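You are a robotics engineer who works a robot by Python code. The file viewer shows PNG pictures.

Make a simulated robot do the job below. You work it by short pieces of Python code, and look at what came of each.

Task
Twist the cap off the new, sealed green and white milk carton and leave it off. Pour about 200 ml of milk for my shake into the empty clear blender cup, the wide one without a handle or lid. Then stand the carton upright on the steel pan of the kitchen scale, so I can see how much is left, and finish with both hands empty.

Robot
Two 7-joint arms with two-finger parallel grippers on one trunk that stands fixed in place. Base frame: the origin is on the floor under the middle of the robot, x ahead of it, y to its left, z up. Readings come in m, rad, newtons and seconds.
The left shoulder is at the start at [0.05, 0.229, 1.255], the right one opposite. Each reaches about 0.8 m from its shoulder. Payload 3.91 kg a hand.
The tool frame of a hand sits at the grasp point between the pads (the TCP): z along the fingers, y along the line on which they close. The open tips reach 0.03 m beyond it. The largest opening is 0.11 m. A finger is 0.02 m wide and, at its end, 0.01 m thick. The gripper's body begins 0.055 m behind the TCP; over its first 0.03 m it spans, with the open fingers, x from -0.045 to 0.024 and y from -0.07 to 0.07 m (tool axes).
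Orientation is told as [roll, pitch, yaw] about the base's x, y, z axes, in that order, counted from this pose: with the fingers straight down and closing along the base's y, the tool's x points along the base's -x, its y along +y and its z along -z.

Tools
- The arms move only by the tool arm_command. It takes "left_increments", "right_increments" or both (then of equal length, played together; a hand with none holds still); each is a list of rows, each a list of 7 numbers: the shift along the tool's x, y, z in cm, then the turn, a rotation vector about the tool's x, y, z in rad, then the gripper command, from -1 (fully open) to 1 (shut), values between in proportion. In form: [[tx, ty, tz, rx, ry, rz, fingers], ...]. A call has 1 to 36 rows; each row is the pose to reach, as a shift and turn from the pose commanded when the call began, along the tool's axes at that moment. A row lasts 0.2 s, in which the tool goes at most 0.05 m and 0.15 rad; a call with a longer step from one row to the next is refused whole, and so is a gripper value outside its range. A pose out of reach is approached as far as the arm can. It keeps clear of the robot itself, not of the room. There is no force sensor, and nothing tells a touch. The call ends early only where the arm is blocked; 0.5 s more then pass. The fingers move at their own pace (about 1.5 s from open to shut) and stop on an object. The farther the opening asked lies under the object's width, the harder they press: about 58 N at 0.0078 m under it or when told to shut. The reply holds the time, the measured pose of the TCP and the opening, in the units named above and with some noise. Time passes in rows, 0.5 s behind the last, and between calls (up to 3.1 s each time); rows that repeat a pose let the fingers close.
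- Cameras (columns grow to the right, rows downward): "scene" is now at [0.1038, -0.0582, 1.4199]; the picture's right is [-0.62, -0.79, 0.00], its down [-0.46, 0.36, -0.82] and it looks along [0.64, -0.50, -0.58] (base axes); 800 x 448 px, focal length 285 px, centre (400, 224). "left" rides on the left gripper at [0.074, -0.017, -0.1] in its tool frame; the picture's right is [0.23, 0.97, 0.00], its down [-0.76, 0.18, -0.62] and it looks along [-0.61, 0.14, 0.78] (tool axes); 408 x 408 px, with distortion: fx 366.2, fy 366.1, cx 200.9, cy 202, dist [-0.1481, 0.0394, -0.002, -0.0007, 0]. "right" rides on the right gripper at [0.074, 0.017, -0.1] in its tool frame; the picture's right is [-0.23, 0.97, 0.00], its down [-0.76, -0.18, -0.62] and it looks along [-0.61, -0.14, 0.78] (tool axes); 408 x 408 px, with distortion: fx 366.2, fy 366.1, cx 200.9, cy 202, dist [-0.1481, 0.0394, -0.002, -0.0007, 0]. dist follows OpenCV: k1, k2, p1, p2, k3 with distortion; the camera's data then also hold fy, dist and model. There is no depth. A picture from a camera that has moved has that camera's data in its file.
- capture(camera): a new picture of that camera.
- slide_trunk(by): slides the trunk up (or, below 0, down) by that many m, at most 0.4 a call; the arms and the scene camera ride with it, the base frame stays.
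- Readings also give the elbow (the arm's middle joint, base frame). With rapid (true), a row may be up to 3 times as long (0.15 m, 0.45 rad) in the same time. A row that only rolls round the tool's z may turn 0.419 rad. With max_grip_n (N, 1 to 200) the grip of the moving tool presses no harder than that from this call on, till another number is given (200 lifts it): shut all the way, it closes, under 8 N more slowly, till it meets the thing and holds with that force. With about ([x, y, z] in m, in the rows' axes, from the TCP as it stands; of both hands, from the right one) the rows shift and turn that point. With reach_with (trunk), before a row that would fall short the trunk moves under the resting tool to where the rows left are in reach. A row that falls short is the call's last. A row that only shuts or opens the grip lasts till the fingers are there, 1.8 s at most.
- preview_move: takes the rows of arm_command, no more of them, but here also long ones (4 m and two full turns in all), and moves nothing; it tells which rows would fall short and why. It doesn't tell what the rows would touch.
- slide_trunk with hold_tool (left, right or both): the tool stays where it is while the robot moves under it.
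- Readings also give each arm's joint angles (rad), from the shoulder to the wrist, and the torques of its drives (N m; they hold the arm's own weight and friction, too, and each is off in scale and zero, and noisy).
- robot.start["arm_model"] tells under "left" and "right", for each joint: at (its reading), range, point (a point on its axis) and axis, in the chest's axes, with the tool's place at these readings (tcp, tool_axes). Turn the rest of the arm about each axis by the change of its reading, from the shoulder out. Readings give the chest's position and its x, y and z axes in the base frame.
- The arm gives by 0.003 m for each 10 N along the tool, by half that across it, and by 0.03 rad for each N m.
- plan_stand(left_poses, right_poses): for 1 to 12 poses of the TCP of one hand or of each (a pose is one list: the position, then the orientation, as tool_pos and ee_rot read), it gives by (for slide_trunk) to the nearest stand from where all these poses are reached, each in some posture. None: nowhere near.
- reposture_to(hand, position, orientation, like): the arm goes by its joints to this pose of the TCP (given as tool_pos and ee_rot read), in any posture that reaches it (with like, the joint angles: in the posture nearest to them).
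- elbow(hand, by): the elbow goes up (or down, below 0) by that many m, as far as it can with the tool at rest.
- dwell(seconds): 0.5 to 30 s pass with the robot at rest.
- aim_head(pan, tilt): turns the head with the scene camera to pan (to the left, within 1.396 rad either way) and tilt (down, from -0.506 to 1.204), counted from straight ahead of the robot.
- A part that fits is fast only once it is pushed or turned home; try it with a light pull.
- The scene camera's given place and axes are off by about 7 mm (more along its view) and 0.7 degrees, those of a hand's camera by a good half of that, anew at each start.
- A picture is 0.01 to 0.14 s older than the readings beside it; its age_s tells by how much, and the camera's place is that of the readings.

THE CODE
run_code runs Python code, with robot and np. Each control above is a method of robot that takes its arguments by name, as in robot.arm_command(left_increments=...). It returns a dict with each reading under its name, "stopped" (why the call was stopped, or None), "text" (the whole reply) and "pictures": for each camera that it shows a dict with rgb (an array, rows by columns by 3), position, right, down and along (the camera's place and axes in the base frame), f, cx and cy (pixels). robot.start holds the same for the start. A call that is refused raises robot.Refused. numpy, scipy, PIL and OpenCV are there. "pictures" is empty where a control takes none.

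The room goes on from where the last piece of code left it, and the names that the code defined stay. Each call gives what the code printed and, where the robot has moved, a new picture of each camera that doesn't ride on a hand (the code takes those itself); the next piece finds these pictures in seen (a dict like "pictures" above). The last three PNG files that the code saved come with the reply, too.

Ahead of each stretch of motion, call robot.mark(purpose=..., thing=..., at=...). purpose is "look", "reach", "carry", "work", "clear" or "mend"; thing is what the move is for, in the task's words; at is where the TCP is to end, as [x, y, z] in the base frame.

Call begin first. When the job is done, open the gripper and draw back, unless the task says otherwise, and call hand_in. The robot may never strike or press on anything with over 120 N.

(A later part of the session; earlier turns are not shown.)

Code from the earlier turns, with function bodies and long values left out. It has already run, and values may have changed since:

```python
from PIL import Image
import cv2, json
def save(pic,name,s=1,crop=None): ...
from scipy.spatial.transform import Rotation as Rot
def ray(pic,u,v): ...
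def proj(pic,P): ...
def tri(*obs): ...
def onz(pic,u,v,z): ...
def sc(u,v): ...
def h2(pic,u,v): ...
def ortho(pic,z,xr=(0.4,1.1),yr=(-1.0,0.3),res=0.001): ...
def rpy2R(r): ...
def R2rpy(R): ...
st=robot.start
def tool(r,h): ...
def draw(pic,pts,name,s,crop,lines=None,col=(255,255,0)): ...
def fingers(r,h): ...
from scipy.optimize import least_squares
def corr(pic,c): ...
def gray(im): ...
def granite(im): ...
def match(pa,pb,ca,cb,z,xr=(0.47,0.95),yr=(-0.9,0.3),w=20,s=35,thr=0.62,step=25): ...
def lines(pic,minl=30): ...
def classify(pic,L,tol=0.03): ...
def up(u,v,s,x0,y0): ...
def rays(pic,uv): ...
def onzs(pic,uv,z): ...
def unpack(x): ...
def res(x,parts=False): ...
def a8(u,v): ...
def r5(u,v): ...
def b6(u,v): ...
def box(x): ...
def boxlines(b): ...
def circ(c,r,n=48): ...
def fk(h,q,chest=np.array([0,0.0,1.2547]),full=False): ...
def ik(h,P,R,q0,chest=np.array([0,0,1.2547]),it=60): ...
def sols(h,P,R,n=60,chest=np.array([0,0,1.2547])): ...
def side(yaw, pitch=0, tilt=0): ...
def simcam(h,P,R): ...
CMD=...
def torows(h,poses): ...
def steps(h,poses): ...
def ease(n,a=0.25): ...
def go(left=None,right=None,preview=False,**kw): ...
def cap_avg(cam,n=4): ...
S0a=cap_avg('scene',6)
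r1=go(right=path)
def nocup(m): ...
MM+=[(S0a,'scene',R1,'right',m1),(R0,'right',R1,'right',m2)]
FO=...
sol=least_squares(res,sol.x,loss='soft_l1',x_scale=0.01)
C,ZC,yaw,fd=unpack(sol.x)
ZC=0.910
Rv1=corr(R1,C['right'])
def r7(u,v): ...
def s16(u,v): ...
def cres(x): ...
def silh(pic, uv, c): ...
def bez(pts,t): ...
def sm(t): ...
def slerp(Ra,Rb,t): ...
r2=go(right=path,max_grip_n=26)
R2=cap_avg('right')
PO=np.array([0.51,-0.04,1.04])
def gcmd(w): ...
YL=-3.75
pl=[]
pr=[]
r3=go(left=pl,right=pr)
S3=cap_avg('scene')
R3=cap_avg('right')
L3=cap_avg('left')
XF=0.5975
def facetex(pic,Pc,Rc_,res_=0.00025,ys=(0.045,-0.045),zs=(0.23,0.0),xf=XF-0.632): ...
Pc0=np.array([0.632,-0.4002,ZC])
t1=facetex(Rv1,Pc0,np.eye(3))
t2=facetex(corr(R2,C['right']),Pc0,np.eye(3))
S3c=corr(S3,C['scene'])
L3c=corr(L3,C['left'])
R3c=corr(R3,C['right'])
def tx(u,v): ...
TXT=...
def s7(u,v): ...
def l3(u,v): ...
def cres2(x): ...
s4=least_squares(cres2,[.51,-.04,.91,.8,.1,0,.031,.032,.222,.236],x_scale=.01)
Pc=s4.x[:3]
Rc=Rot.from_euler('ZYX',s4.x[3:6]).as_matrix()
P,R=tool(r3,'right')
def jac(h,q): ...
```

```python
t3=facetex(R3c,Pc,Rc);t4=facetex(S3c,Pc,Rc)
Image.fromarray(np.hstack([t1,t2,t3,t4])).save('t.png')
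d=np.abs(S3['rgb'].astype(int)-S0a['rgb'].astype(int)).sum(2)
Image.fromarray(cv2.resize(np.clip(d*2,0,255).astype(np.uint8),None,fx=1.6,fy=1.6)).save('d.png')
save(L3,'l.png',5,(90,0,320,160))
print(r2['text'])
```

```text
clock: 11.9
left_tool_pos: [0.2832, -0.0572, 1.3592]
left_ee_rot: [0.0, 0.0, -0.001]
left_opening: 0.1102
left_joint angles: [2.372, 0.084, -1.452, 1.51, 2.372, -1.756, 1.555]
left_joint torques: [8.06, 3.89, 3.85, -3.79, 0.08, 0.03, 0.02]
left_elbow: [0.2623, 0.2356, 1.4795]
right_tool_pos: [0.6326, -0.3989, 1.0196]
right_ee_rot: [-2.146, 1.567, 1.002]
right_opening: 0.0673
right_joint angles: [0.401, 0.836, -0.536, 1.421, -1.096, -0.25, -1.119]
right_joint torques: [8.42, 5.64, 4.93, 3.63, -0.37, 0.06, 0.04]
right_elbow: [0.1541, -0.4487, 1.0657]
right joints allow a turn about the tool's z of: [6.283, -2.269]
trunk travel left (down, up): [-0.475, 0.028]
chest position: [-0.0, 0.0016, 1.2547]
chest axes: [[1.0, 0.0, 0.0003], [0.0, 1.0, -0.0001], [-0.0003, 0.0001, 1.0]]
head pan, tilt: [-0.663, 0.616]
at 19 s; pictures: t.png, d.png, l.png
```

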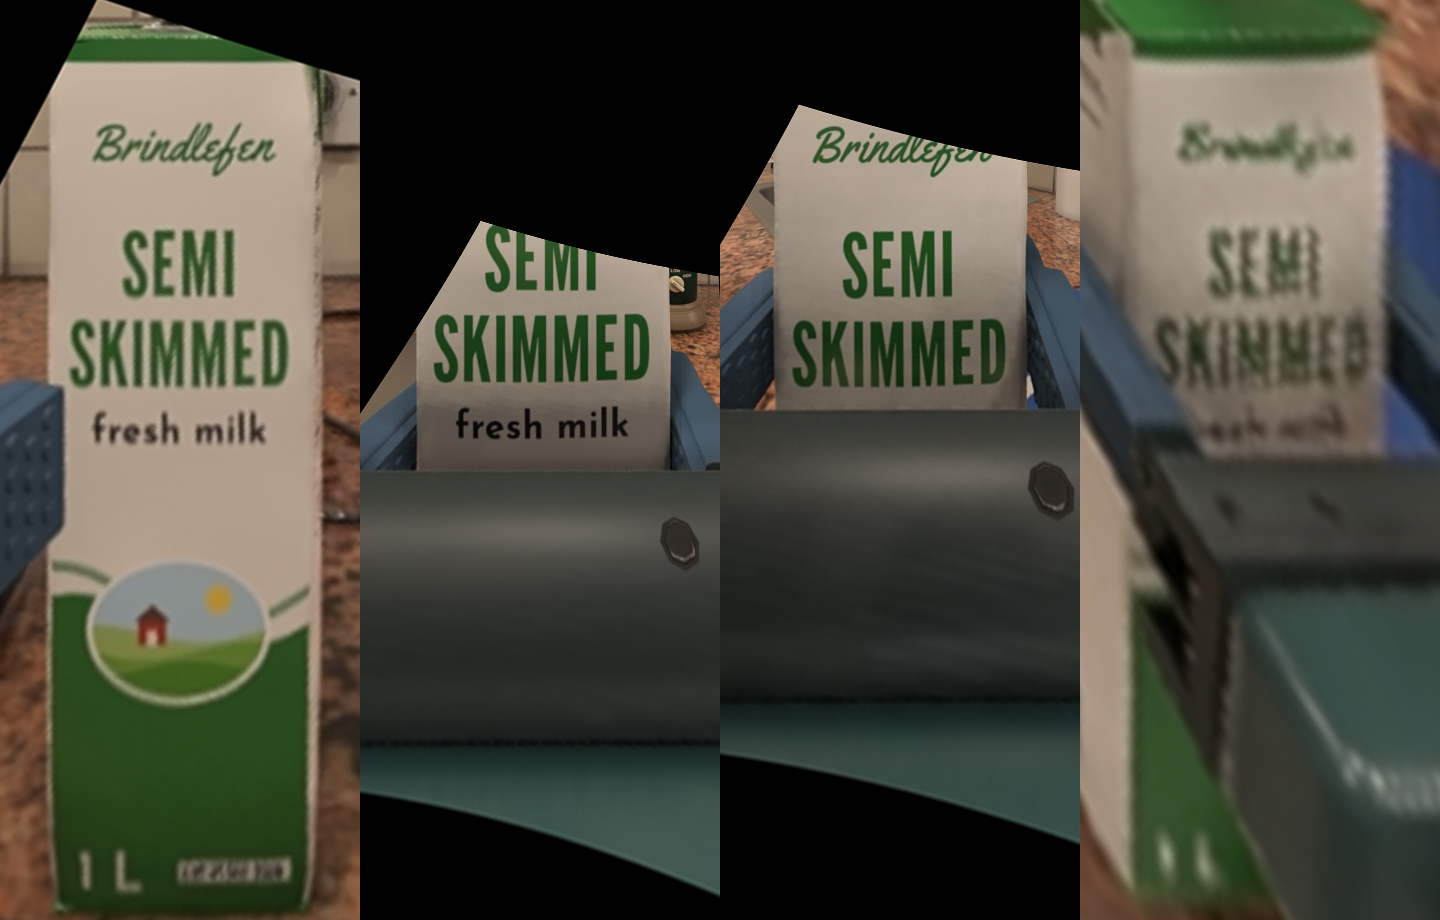

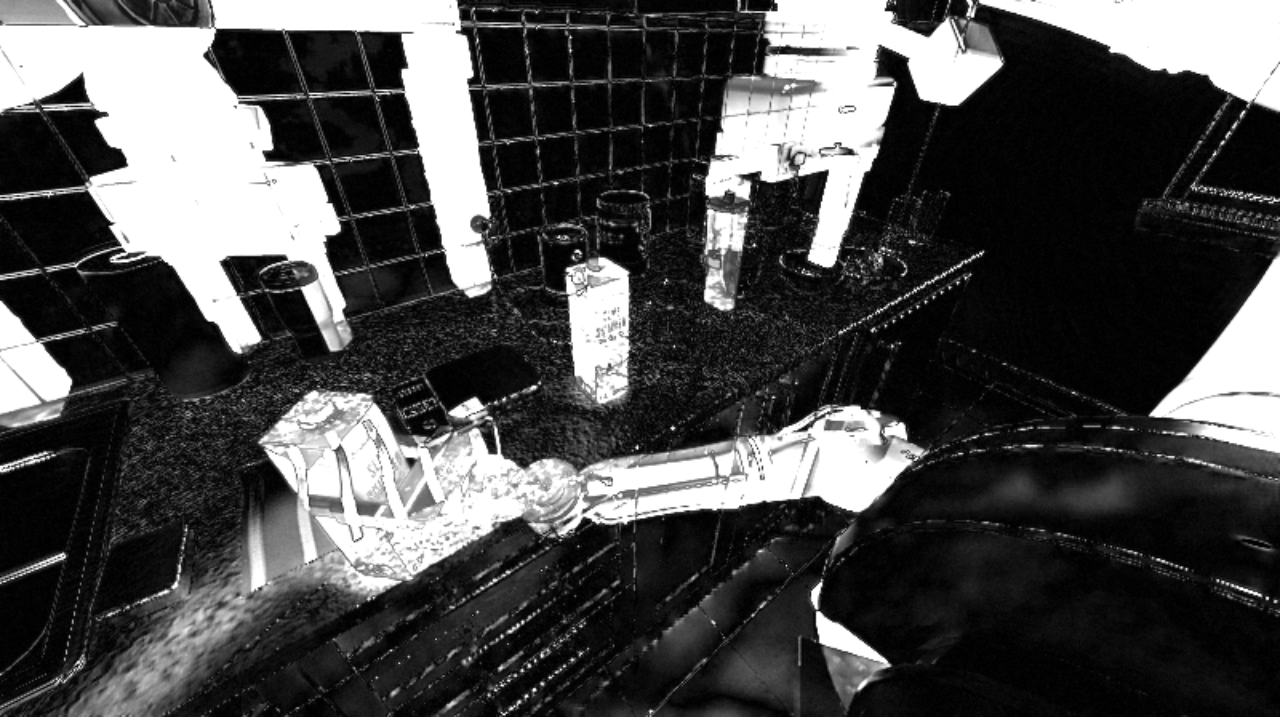

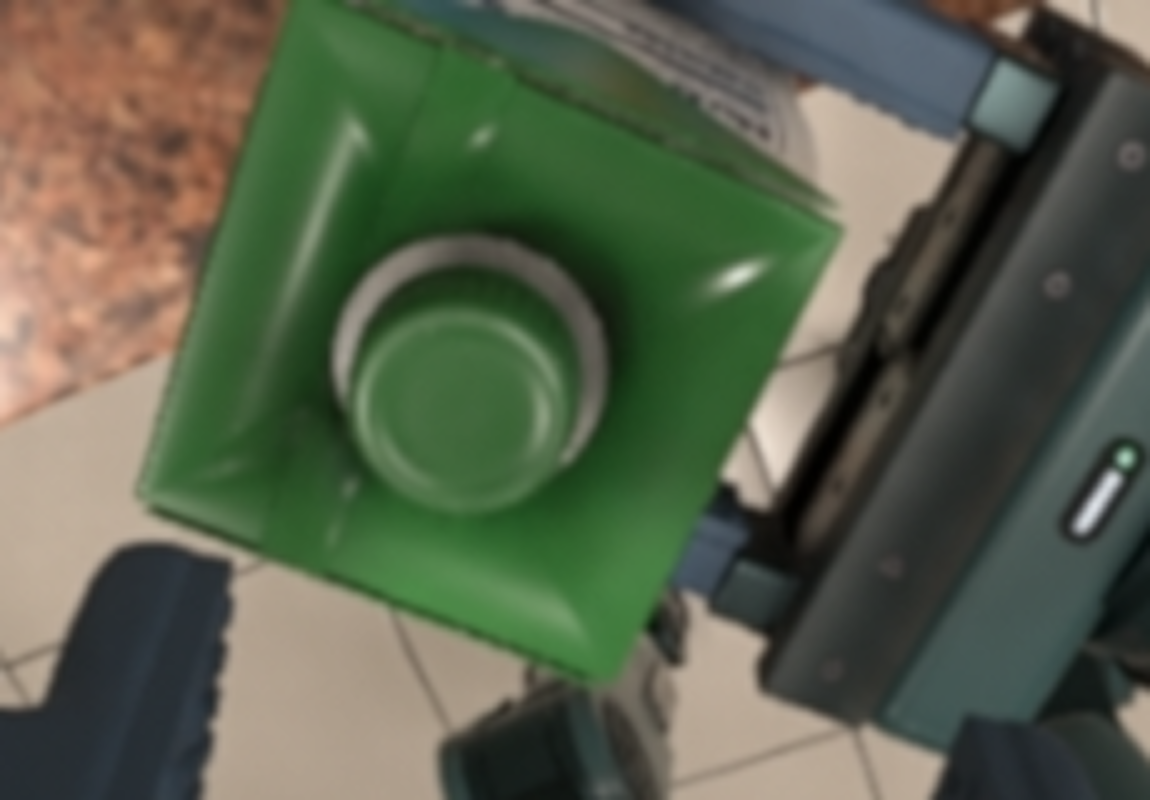

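```python
r=robot.capture(camera='right');print(r['text'],r['taken']);R3b=r['pictures']['right']
print(R3b['position']-R3['position'],R3b['along']-R3['along'])
print(np.abs(R3b['rgb'].astype(int)-R3['rgb']).mean())
# rough gravity model from the unloaded readings
def greg(h,q):
    p_,T,pts,ax=fk(h,q,full=True);cols=[]
    for c,n in[((pts[1]+pts[3])/2,3),(pts[3],4),((pts[3]+pts[5])/2,5),(pts[5],5),(p_,7)]:
        v=np.cross(ax,c-pts)[:,2];v[n:]=0;cols.append(v)
    return np.array(cols).T
data=[('right',st),('right',r1),('right',r2),('left',st),('left',r3)]
A=np.vstack([greg(h,r[h+'_joint angles']) for h,r in data]);b=np.concatenate([r[h+'_joint torques'] for h,r in data])
from scipy.optimize import nnls
GW=nnls(A,b)[0];print(GW,(A@GW-b).reshape(-1,7).round(1))
def extw(h,r):
    q=r[h+'_joint angles'];return np.array(r[h+'_joint torques'])-greg(h,q)@GW,jac(h,q)
dt,J=extw('right',r3);print(dt)
sg=np.array([1,1,.7,.7,.3,.3,.1])
W=np.linalg.lstsq(-J.T/sg[:,None],dt/sg,rcond=None)[0];print('wrench on hand',W)
```

```text
taken 
[0. 0. 0.] [0. 0. 0.]
2.7573409265667053
[35.5863  0.      0.     13.0952  4.274 ] [[-0.2 -0.5 -0.6  0.3 -0.  -0.  -0.1]
 [-0.5  0.  -0.7 -0.5  0.3  0.2 -0. ]
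 [ 1.   0.7  0.2 -0.   0.2 -0.4 -0. ]
 [-0.5  0.2  0.1  0.2 -0.1 -0.  -0. ]
 [-0.   0.5  0.3  0.1  0.  -0.   0. ]]
[-9.5949 -1.2321 -9.7935 -3.0955  1.3033  2.8614  0.5401]
wrench on hand [ 0.5045 -7.1454 19.9685 -0.3872 -0.351  -0.6466]
at 19 s; pictures: none, as the robot has not moved
```

```python
YO=0.785
PH=np.array([0.5195,-0.0385,1.025])
P0=CMD['right'][0].copy();Ra=CMD['right'][1].copy();g=gcmd(0.086)
path=[(P0+[0,0,.004],Ra,g),(P0+[0,0,.006],Ra,g),(P0+[0,0,.006],Ra,g),(P0+[0,0,.006],Ra,g)]
P1=path[-1][0]
for t in ease(5,.4): path.append((P1+(PH-P1)*t,slerp(Ra,side(YO),t),g))
path+=[(PH,side(YO),g),(PH,side(YO),1)]
robot.mark(purpose='mend',thing='green and white milk carton',at=PH.tolist())
r4=go(right=path,max_grip_n=45)
S4=cap_avg('scene');R4=cap_avg('right');L4=cap_avg('left')
save(R4,'r.png',3,(0,0,408,300));save(S4,'a.png',7,(140,225,320,385));save(L4,'l.png',5,(90,0,320,160))
dt,J=extw('right',r4);print(np.linalg.lstsq(-J.T/sg[:,None],dt/sg,rcond=None)[0])
```

```text
right [ 0.5193 -0.0382  1.0253] err mm [-0.2  0.3  0.3] rot [ 0.001 -0.004 -0.002] open 0.0667 
  q [0.66, 0.696, -1.166, 1.805, -1.065, -0.225, -1.201] tau [8.23, 1.35, 4.64, 4.57, -0.25, 0.07, 0.06] elbow [0.2084, -0.4162, 1.0603]
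clock 22.8 stopped None chest [0.0001, -0.0002, 1.2544]
[ 3.0199  2.1043  1.3562 -0.6188  0.5343 -0.4768]
at 23 s; pictures: scene, r.png, a.png, l.png
```

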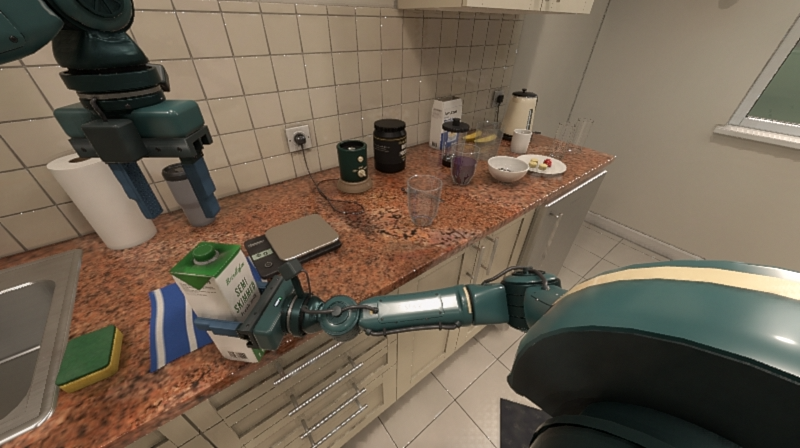

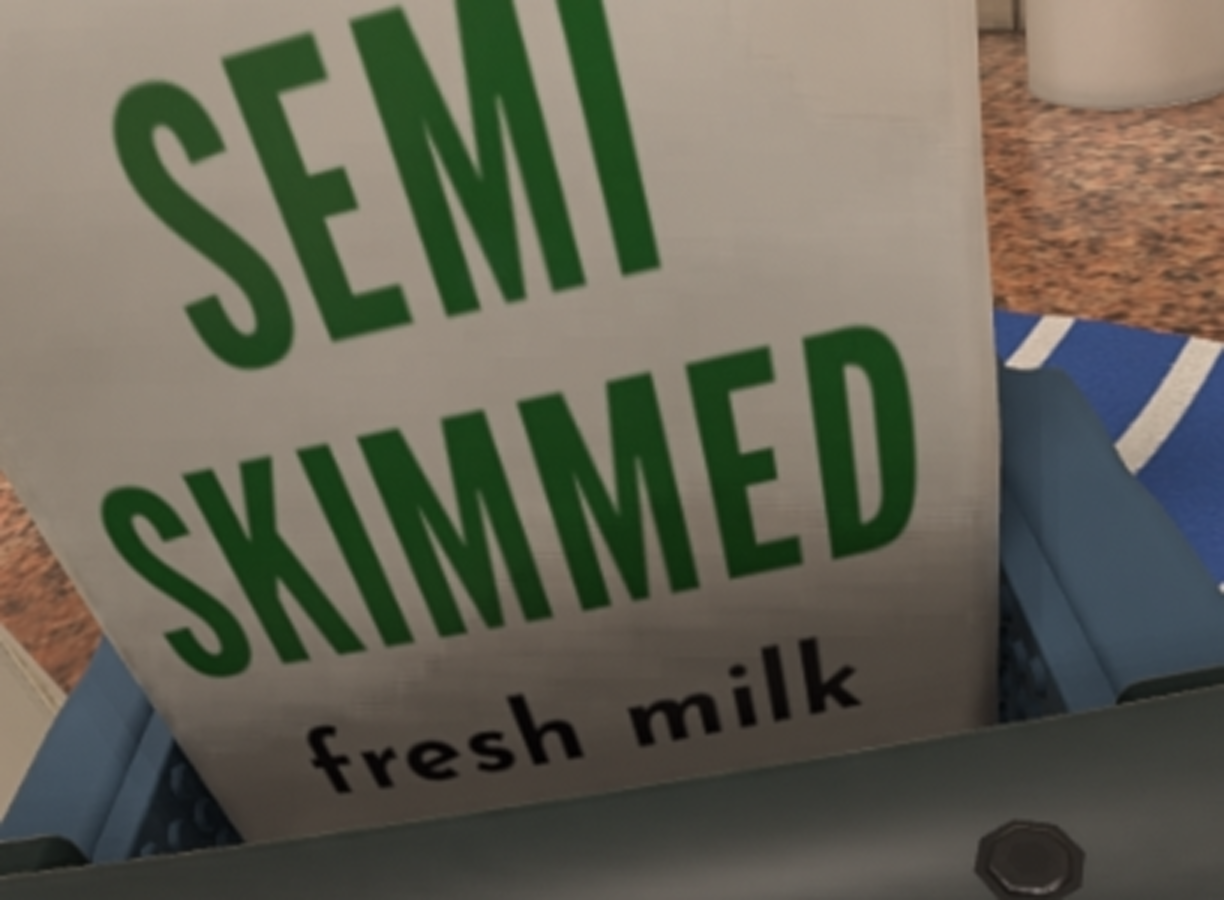

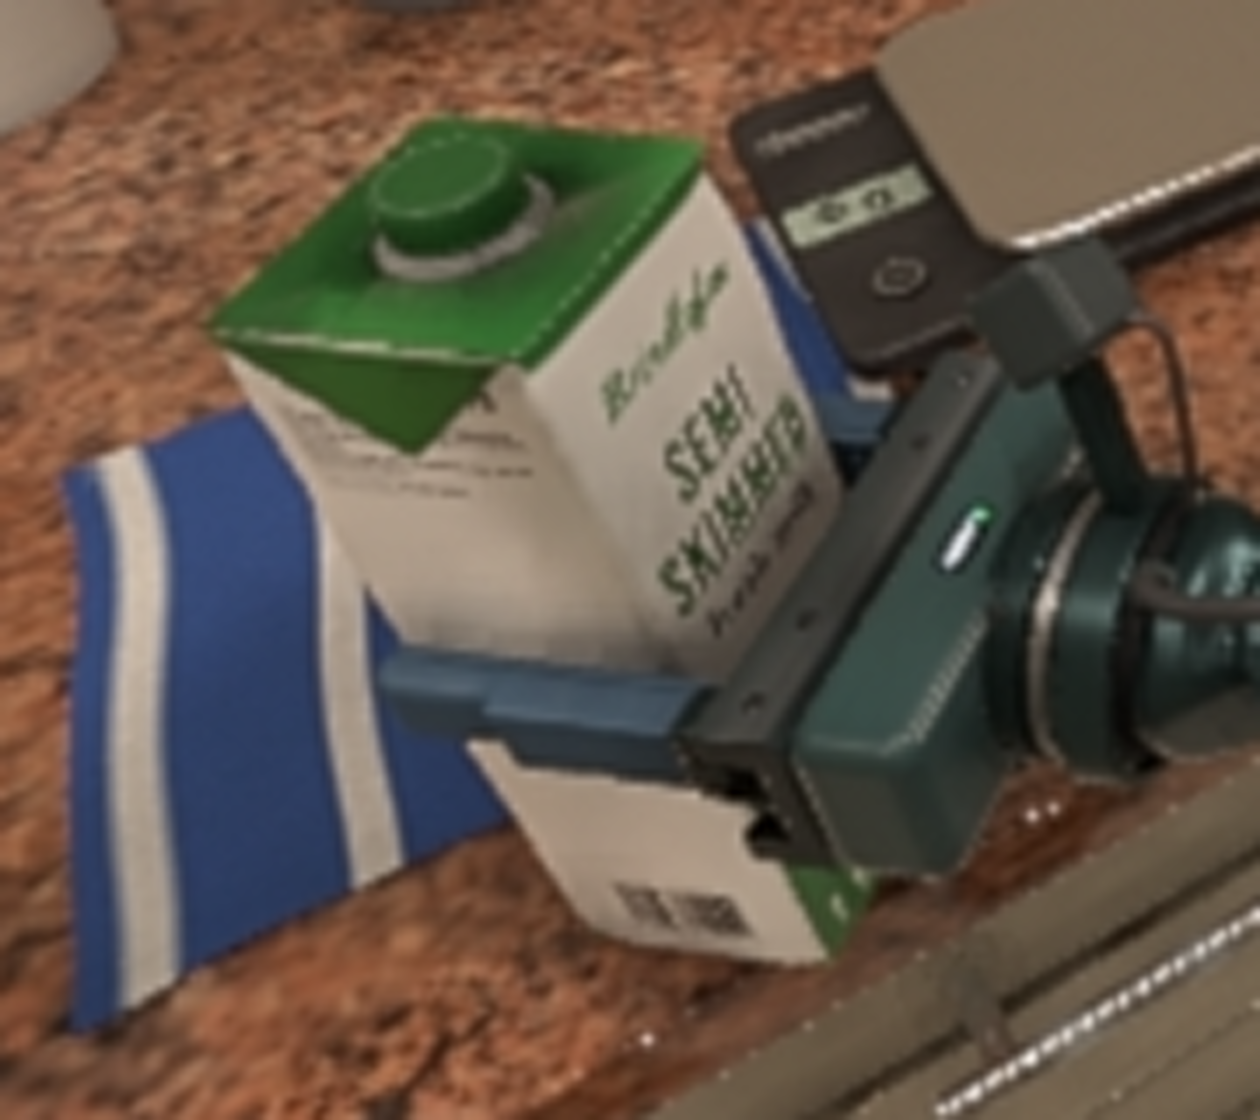

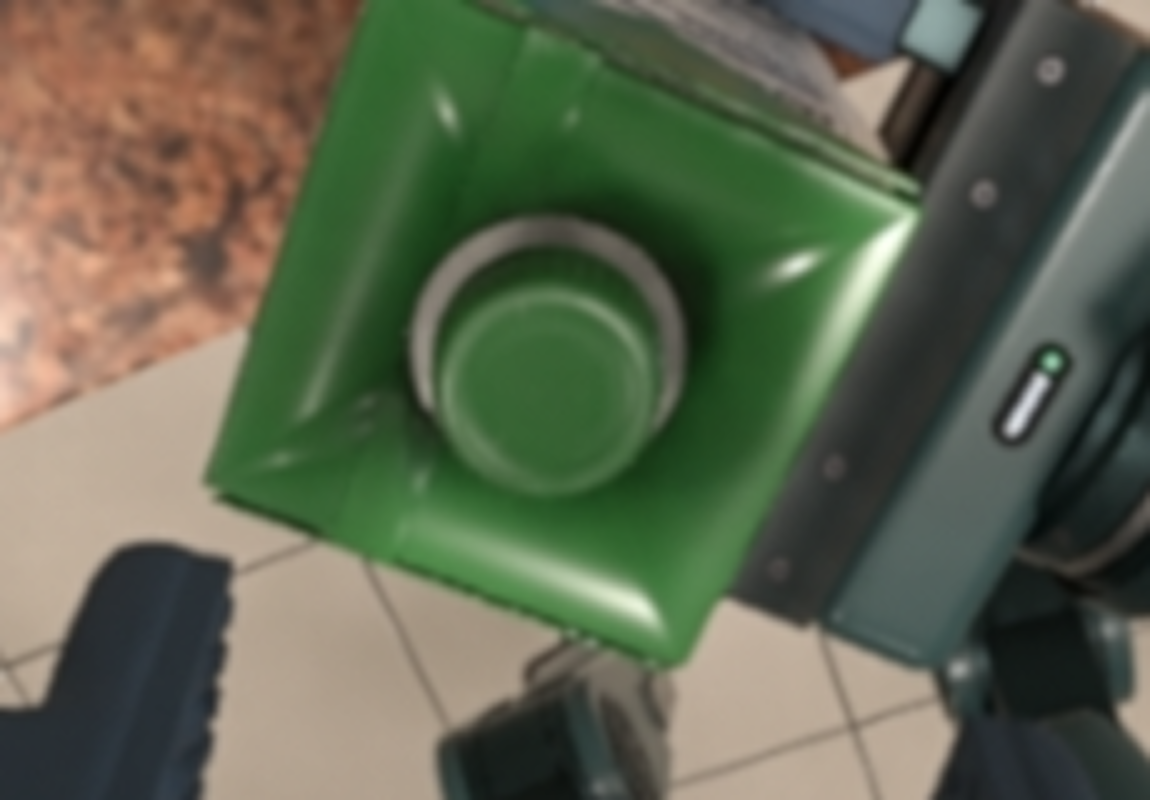

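```python
Pl,Rl=tool(r4,'left')
print('cam in tool',Rl.T@(L4['position']-Pl), r4['left_tool_pos'],r4['left_opening'])
def l5(u,v): return up(u,v,5,90,0)
FO+=[(L4,'left',r4,'left',-1,1,0,l5(232,560)),(L3,'left',r3,'left',1,1,0,l3(852,428)),(L3,'left',r3,'left',1,-1,0,l3(808,535))]
mL=match(S4,L4,C['scene'],C['left'],ZC,xr=(0.47,0.7),yr=(-0.1,0.3),s=12,thr=0.7,step=12,w=15);print(mL[:,4:] if len(mL) else None)
if len(mL): MM+=[(S4,'scene',L4,'left',mL)]
sol=least_squares(res,sol.x,loss='soft_l1',x_scale=0.01)
C,zc_,yaw,fd=unpack(sol.x);print(C,zc_,yaw,fd)
rr=res(sol.x,True);print(rr[2].reshape(-1,2).T)
S4c=corr(S4,C['scene']);L4c=corr(L4,C['left'])
capL=[l5(*q) for q in[(440,390),(470,315),(548,284),(625,315),(657,390),(625,465),(548,496),(470,465)]]
capS=[s7(*q) for q in[(371,200),(400,157),(470,133),(512,150),(490,197),(420,222)]]
flL=[l5(*q) for q in[(411,345),(450,253),(548,214),(645,253),(686,345)]]
flS=[s7(*q) for q in[(375,255),(425,280),(500,262),(553,215)]]
def cres3(x):
    cx,cy,z,r,zf,rf=x;o=[]
    for pic,uv,zz,rad,w in[(L4c,capL,z,r,2),(S4c,capS,z,r,1),(L4c,flL,zf,rf,2),(S4c,flS,zf,rf,1)]:
        P=onzs(pic,uv,zz);o.append(w*(np.hypot(P[:,0]-cx,P[:,1]-cy)-rad)*1000)
    return np.concatenate(o)
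s5=least_squares(cres3,[.518,-.04,1.146,.014,1.133,.018],x_scale=.01);print(s5.x,s5.fun.round(1))
for n_,a_,b_ in[('tFL',(522,362),(683,665)),('tFR',(705,140),(922,205)),('tBL',(212,322),(207,480))]: print(n_,tri((S4c,*s7(*a_)),(L4c,*l5(*b_))))
draw(L4c,None,'l.png',3,(0,0,408,300),fingers(r4,'left')+[circ(s5.x[:3],s5.x[3]),circ([*s5.x[:2],s5.x[4]],s5.x[5])]);
```

```text
cam in tool [ 0.0741 -0.0169 -0.1007] [0.5111, -0.0387, 1.2399] 0.0605
[[ 0.577   0.165   0.9887 -0.5711  0.8283]
 [ 0.577   0.153   0.808  -0.9508  0.9561]
 [ 0.565   0.189   2.0899  0.9517  0.7088]
 [ 0.565   0.177   0.7981 -0.4377  0.7737]
 [ 0.553   0.081   0.8268 -1.0892  0.7774]
 [ 0.541   0.081   0.7215 -0.853   0.9681]
 [ 0.541   0.069   0.9065 -0.9441  0.9375]
 [ 0.541   0.057   0.8445 -0.916   0.8458]
 [ 0.529   0.081   0.7777 -0.8298  0.9544]
 [ 0.529   0.069   0.7925 -0.9061  0.965 ]
 [ 0.529   0.057   0.8301 -0.9004  0.9735]
 [ 0.529   0.045   0.8372 -0.9301  0.9418]
 [ 0.529   0.033   1.1869 -1.1046  0.7398]
 [ 0.517   0.081   0.8068 -0.8968  0.9672]
 [ 0.517   0.069   0.749  -0.8751  0.9792]
 [ 0.517   0.057   0.7048 -1.      0.9794]
 [ 0.517   0.045   0.6732 -0.9341  0.9569]
 [ 0.505   0.081   0.736  -0.617   0.9147]
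 [ 0.505   0.069   0.8013 -0.8104  0.976 ]
 [ 0.505   0.057   0.6648 -1.0539  0.9479]]
{'scene': array([ 0.004 , -0.0023,  0.0095, -0.0056,  0.0095, -0.0127]), 'right': array([ 0.0006,  0.0028,  0.0112, -0.0028,  0.0021,  0.0003]), 'left': array([-0.002 ,  0.0019, -0.0068, -0.0056, -0.0007,  0.0005])} 0.9099518443123357 0.000112214669087331 [0.0095 0.0278 0.0098]
[[ 0.3386  0.5407 -2.1096 -2.5123 -0.7578 -0.5094 -2.1246 -3.4723 -0.0953  0.1369  0.428  -0.4125 -0.2435 -1.2991 -1.0338 -0.0691  1.0656  0.9451  0.3655
  -0.0672  0.8361  0.39    0.8761  0.9323  0.7028]
 [-0.1064 -0.1369  0.5837 -0.2541 -0.6052 -0.2249 -1.3429 -0.3581  0.0476  0.2189  0.0387  0.0567  0.1749 -0.5141 -0.1077  0.5538 -1.4308 -1.4244  0.2558
  -0.9975 -0.4313  1.0504  0.585   1.9343  1.9418]]
[ 0.5183 -0.0388  1.1464  0.0124  1.1332  0.0162] [-0.4 -0.2 -0.5 -0.7 -0.7 -0.4 -0.   0.2 -0.7  0.7  1.9  0.9  1.8  1.1  0.2  0.4  0.1 -0.1 -0.2 -0.5 -0.7  0.1  0.4]
tFL (array([ 0.4723, -0.0399,  1.131 ]), [0.0006, 0.0006])
tFR (array([ 0.519 , -0.0849,  1.1328]), [0.0001, 0.0001])
tBL (array([0.5192, 0.0057, 1.1319]), [0.0008, 0.0008])
at 23 s; pictures: l.png
```

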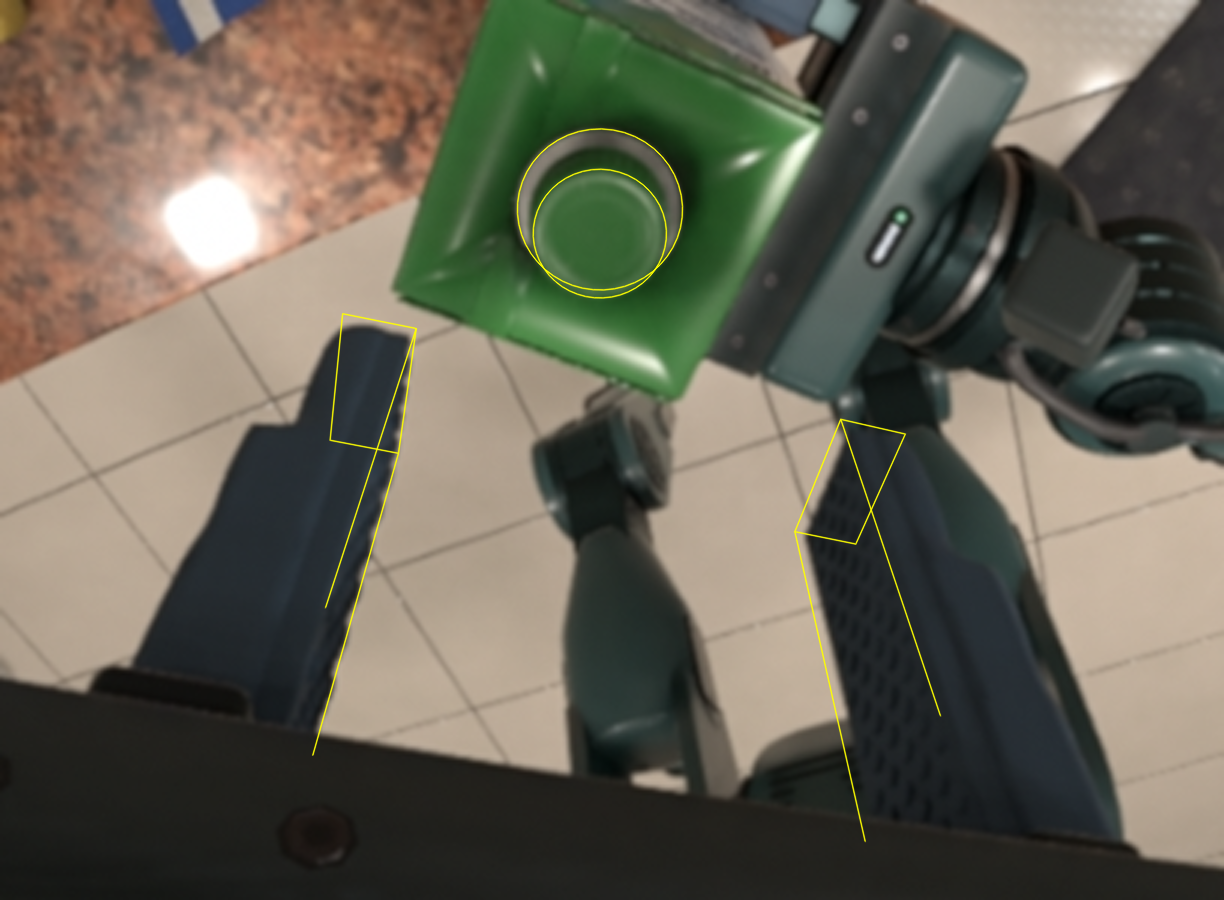

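```python
PK=np.array([0.5175,-0.0398,1.165])
P0=CMD['left'][0].copy();RL=CMD['left'][1].copy()
path=[(np.r_[P0[:2]+(PK[:2]-P0[:2])*sm(t/0.6),P0[2]+(PK[2]-P0[2])*t],RL,gcmd(0.042)) for t in ease(8,.45)]
robot.mark(purpose='reach',thing='cap of the milk carton',at=PK.tolist())
r5_=go(left=path)
S5=cap_avg('scene');L5=cap_avg('left')
Pl,Rl=tool(r5_,'left')
draw(corr(L5,C['left']),None,'l.png',5,(90,80,320,260),[circ(s5.x[:3],s5.x[3]),circ([*s5.x[:2],s5.x[4]],s5.x[5])])
save(S5,'a.png',10,(150,205,260,295))
```

```text
left [ 0.5179 -0.0403  1.1668] err mm [ 0.4 -0.5  1.8] rot [-0.003 -0.001 -0.001] open 0.0424 
  q [1.761, 0.003, -1.524, 1.049, 1.71, -1.702, -2.69] tau [14.26, 1.09, 4.58, -0.42, 0.05, 0.0, 0.01] elbow [0.3533, 0.2102, 1.3123]
clock 25.5 stopped None chest [0.0001, -0.0002, 1.2542]
at 25 s; pictures: scene, l.png, a.png
```

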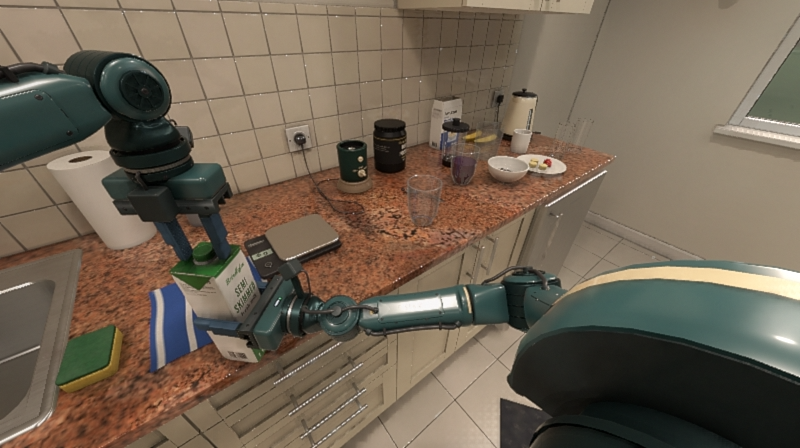

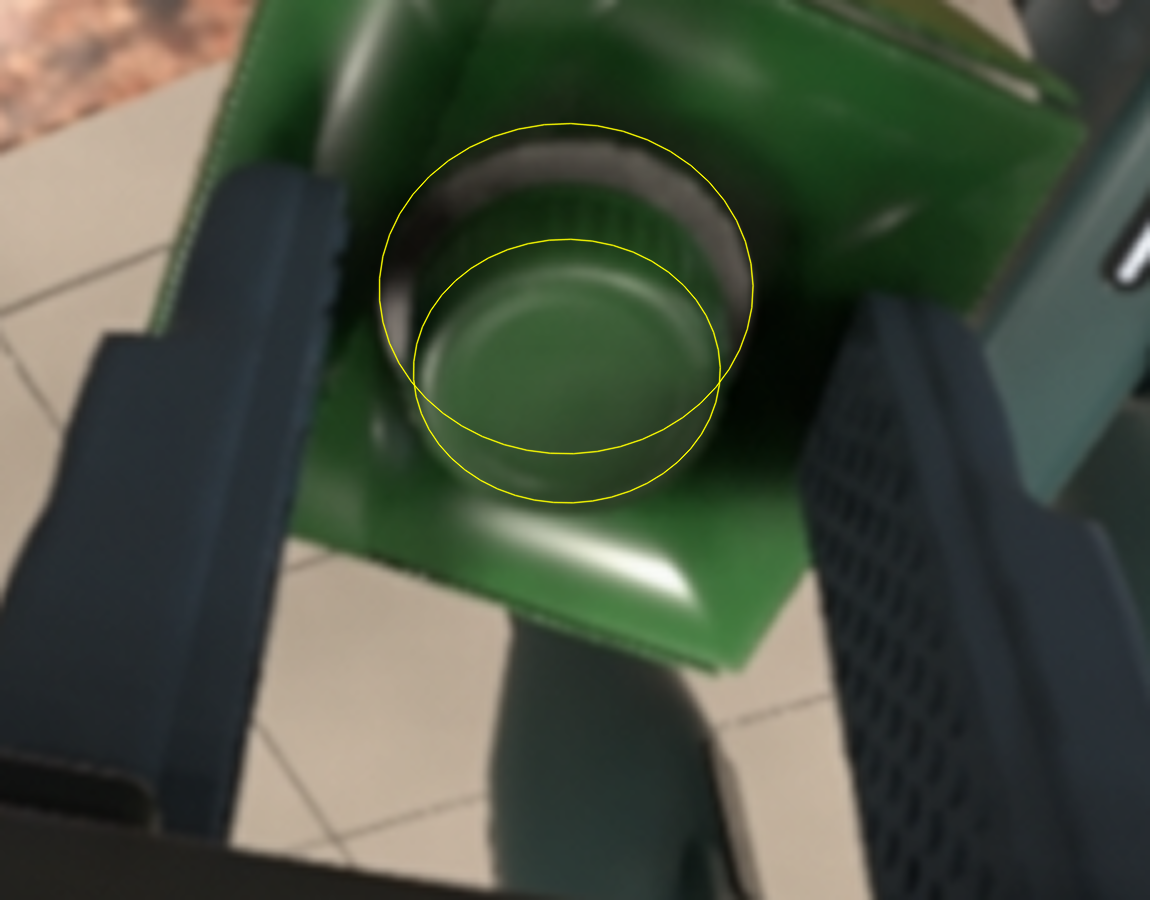

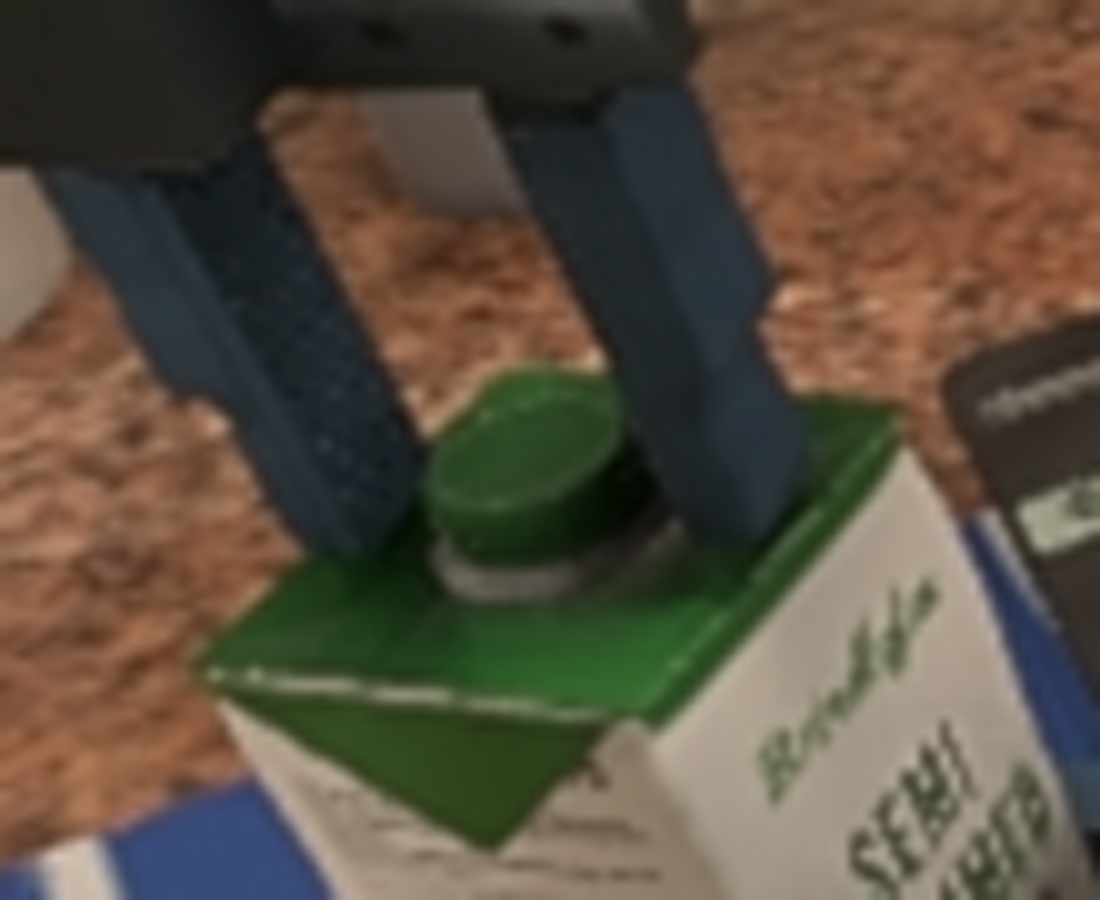

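```python
PK=np.array([0.5175,-0.0396,1.164])
path=[(PK,RL,gcmd(0.042)),(PK,RL,1)]
angs=np.cumsum([0.04,0.08,0.12,0.16,0.2,0.24,0.26,0.26,0.2])
path+=[(PK,rpy2R([0,0,YL+a]),1) for a in angs]
YC=YL+angs[-1]
robot.mark(purpose='work',thing='cap of the milk carton',at=PK.tolist())
r6=go(left=path)
print(r6['right_tool_pos'],r6['right_joint torques'],r6['right_opening'],Rot.from_matrix(tool(r6,'right')[1]@CMD['right'][1].T).as_rotvec())
S6=cap_avg('scene');L6=cap_avg('left')
save(L6,'l.png',5,(90,80,320,260));save(S6,'a.png',10,(150,205,260,295))
```

```text
left [ 0.5171 -0.0401  1.1665] err mm [-0.4 -0.5  2.5] rot [ 0.002 -0.004  0.001] open 0.0258 
  q [1.787, 0.005, -1.58, 1.052, 1.759, -1.67, -1.134] tau [11.7, -0.04, 3.67, 0.09, 0.53, 0.07, 0.07] elbow [0.3537, 0.2112, 1.323]
clock 28.5 stopped None chest [0.0001, 0.0001, 1.2555]
[0.5192, -0.0387, 1.0248] [8.67, 0.23, 4.66, 4.2, -0.21, 0.24, 0.1] 0.067 [ 0.0024 -0.003  -0.0014]
at 28 s; pictures: scene, l.png, a.png
```

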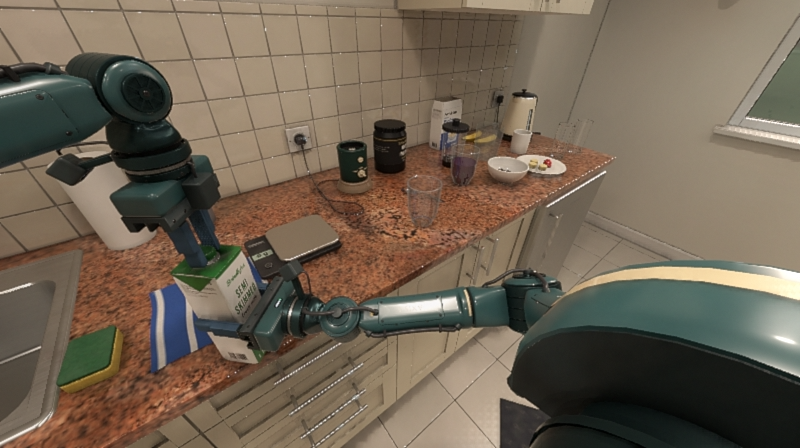

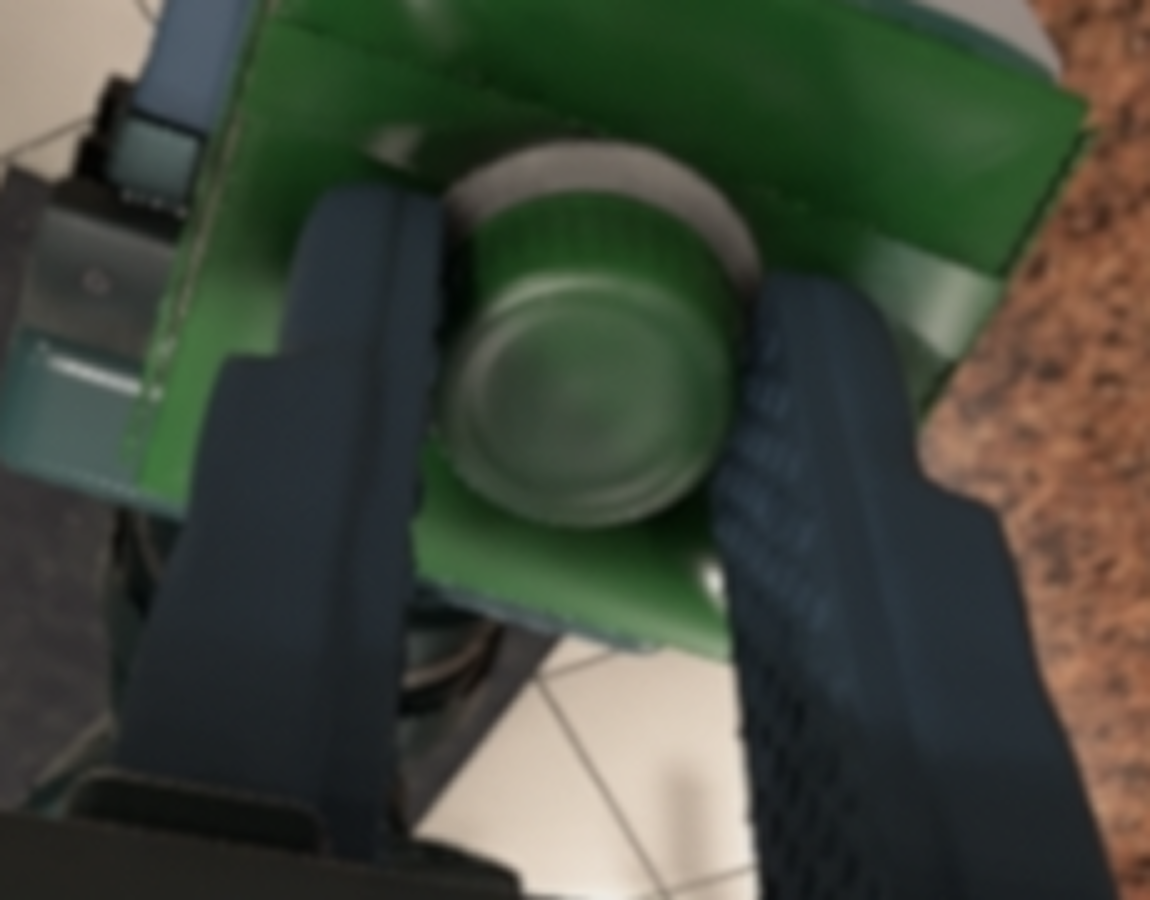

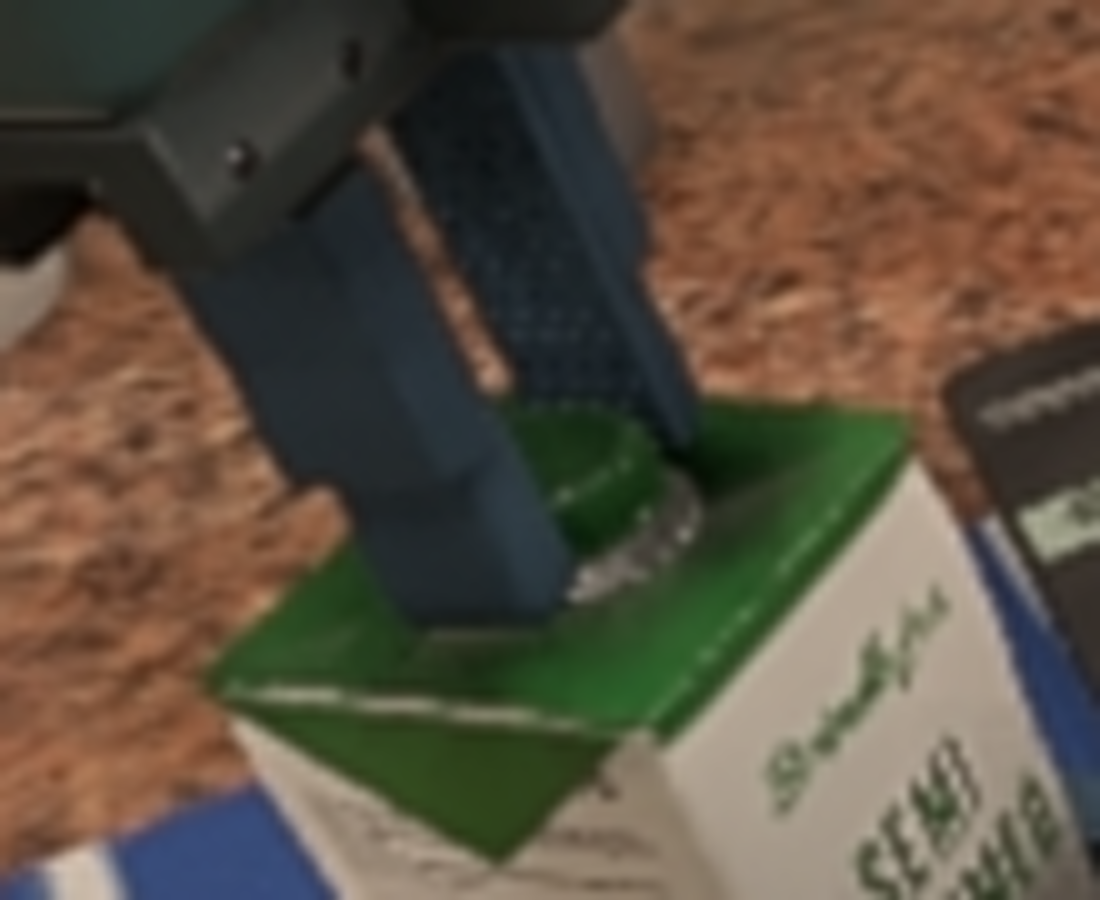

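```python
print([l for l in r6['text'].split('\n') if 'allow' in l])
tot=4.02
def twist(n,a):
    p=[(PK+[0,0,0.0012*min(1,t*5)+0.0028*t],rpy2R([0,0,YC+tot*t]),1) for t in ease(n,a)]
    return p+[(p[-1][0]+[0,0,dz],p[-1][1],1) for dz in(0.002,0.004)]
robot.mark(purpose='work',thing='cap of the milk carton',at=(PK+[0,0,.008]).tolist())
try:
    path=twist(16,.2);print(steps('left',path));r7_=go(left=path)
except robot.Refused as e:
    print(e);path=twist(31,.15);print(steps('left',path));r7_=go(left=path)
YC+=tot
print(r7_['right_tool_pos'],r7_['right_joint torques'],r7_['right_opening'])
S7=cap_avg('scene');L7=cap_avg('left')
save(L7,'l.png',5,(90,80,320,260));save(S7,'a.png',10,(150,205,260,295))
```

```text
["left joints allow a turn about the tool's z of: [1.745, -4.189]"]
(np.float64(0.0020000000000000018), 0.29317030458725407)
left [ 0.5172 -0.0392  1.174 ] err mm [-0.3  0.4  2. ] rot [-0.001  0.001 -0.003] open 0.0258 
  q [1.95, -0.021, -1.847, 1.037, 2.04, -1.534, 2.824] tau [13.51, 2.26, 4.28, -2.78, 0.06, 0.02, -0.04] elbow [0.3411, 0.2028, 1.3651]
clock 32.5 stopped None chest [0.0004, 0.0001, 1.2551]
[0.5195, -0.0385, 1.0247] [8.37, 1.01, 4.52, 3.71, -0.23, -0.02, 0.01] 0.067
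at 32 s; pictures: scene, l.png, a.png
```

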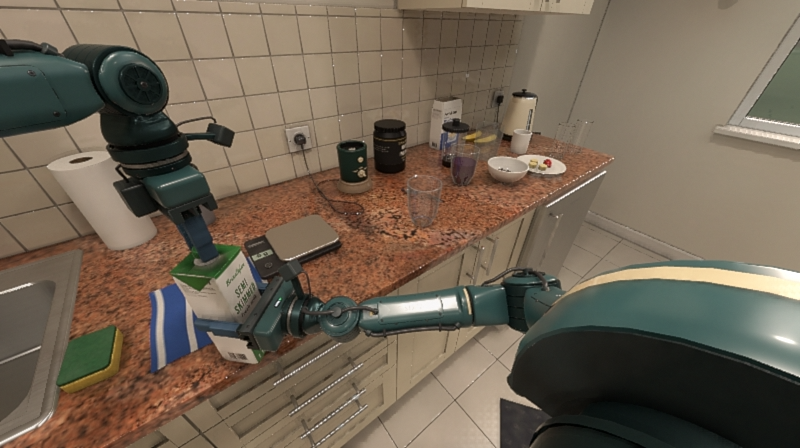

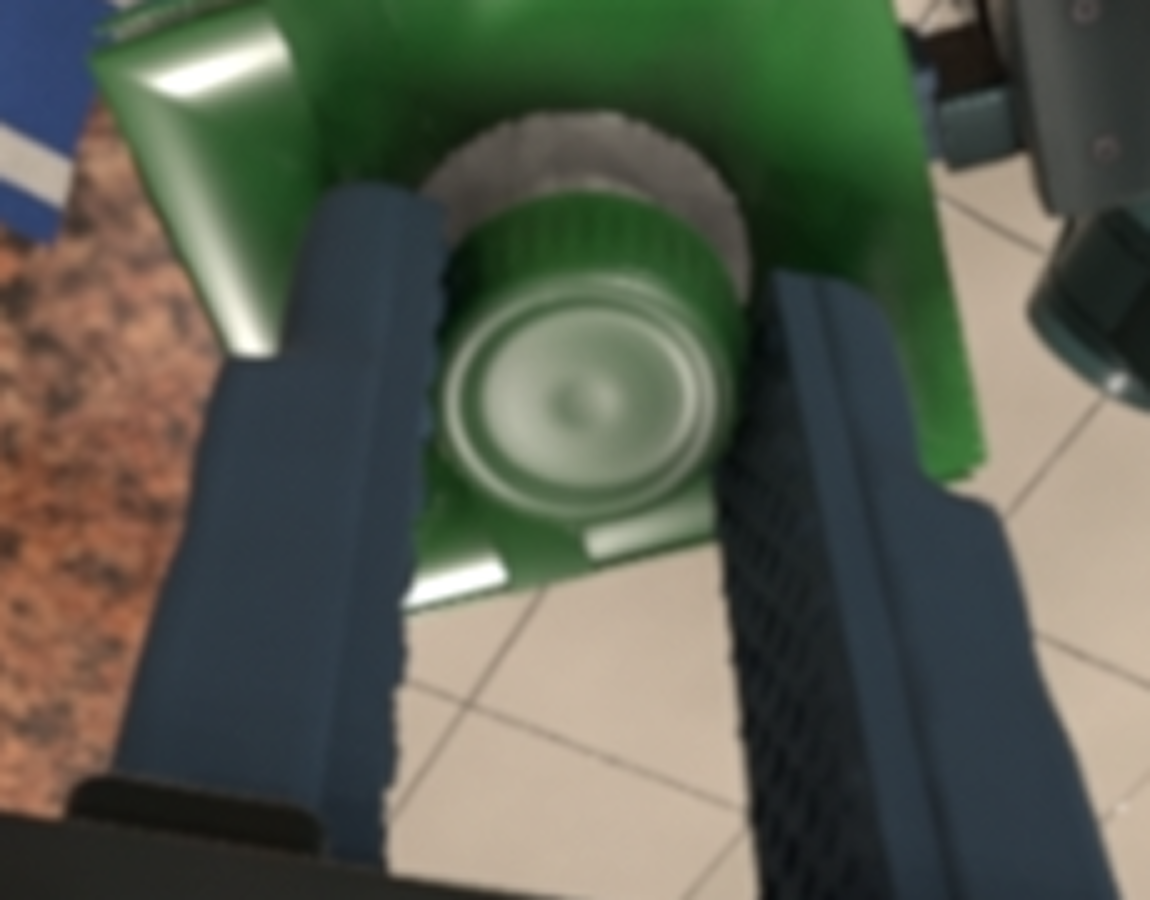

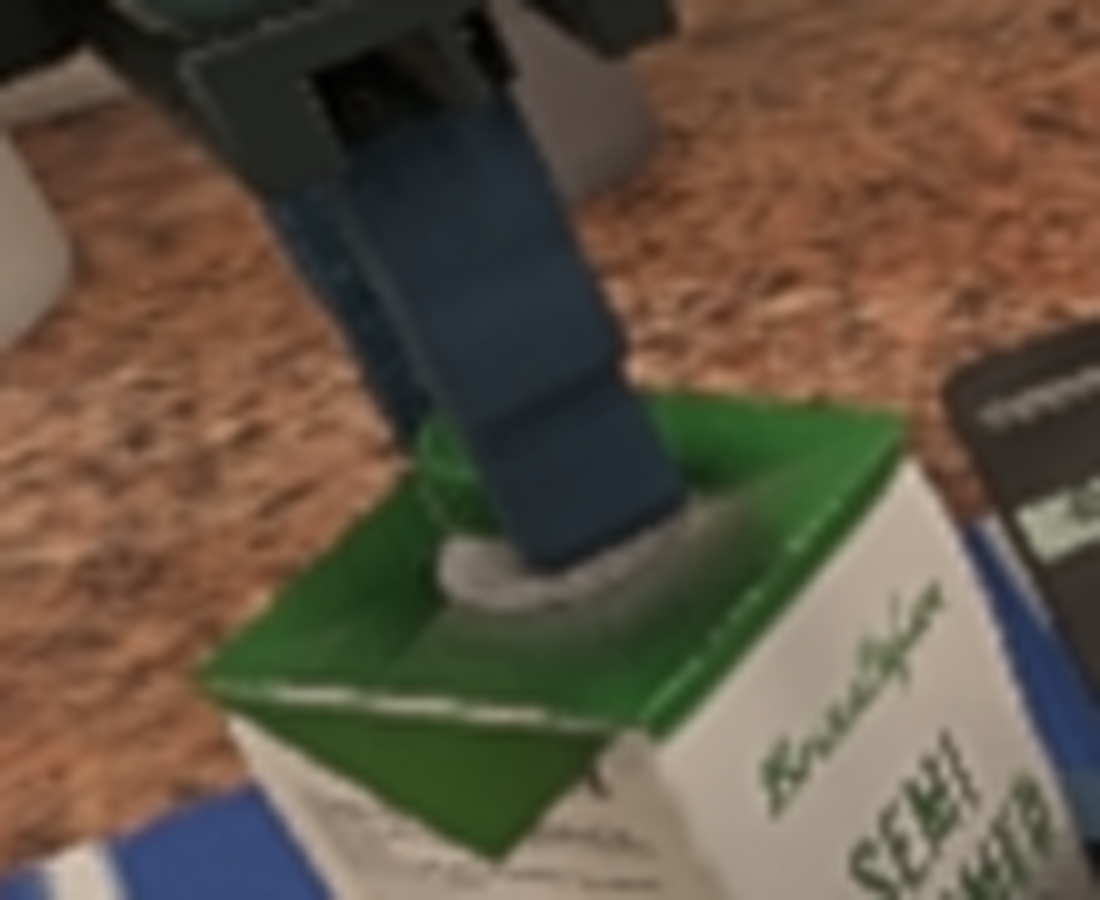

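```python
P0=CMD['left'][0].copy();Ra=CMD['left'][1].copy()
P1=P0+[0,0.004,0.034]
path=[(bez([P0,P0+[0,0,.02],P0+[0,0,.03],P1],t),Ra,1) for t in ease(5,.5)]
robot.mark(purpose='carry',thing='cap of the milk carton',at=[0.53,0.14,0.9415])
r8=go(left=path)
print(r8['right_tool_pos'],r8['right_joint torques'],r8['right_opening'])
S8=cap_avg('scene');L8=cap_avg('left')
save(L8,'l.png',5,(90,20,320,260));save(S8,'a.png',10,(150,205,260,295))
```

```text
left [ 0.5164 -0.0347  1.206 ] err mm [-1.1  0.9  0. ] rot [-0.001  0.001 -0.003] open 0.0258 
  q [1.991, -0.019, -1.81, 0.998, 2.056, -1.604, 2.803] tau [13.98, 2.28, 4.13, -2.68, 0.04, 0.0, -0.01] elbow [0.3314, 0.2055, 1.379]
clock 33.7 stopped None chest [0.0004, 0.0, 1.2551]
[0.5195, -0.0385, 1.0247] [8.5, 1.67, 4.23, 3.87, -0.24, 0.08, 0.04] 0.067
at 34 s; pictures: scene, l.png, a.png
```

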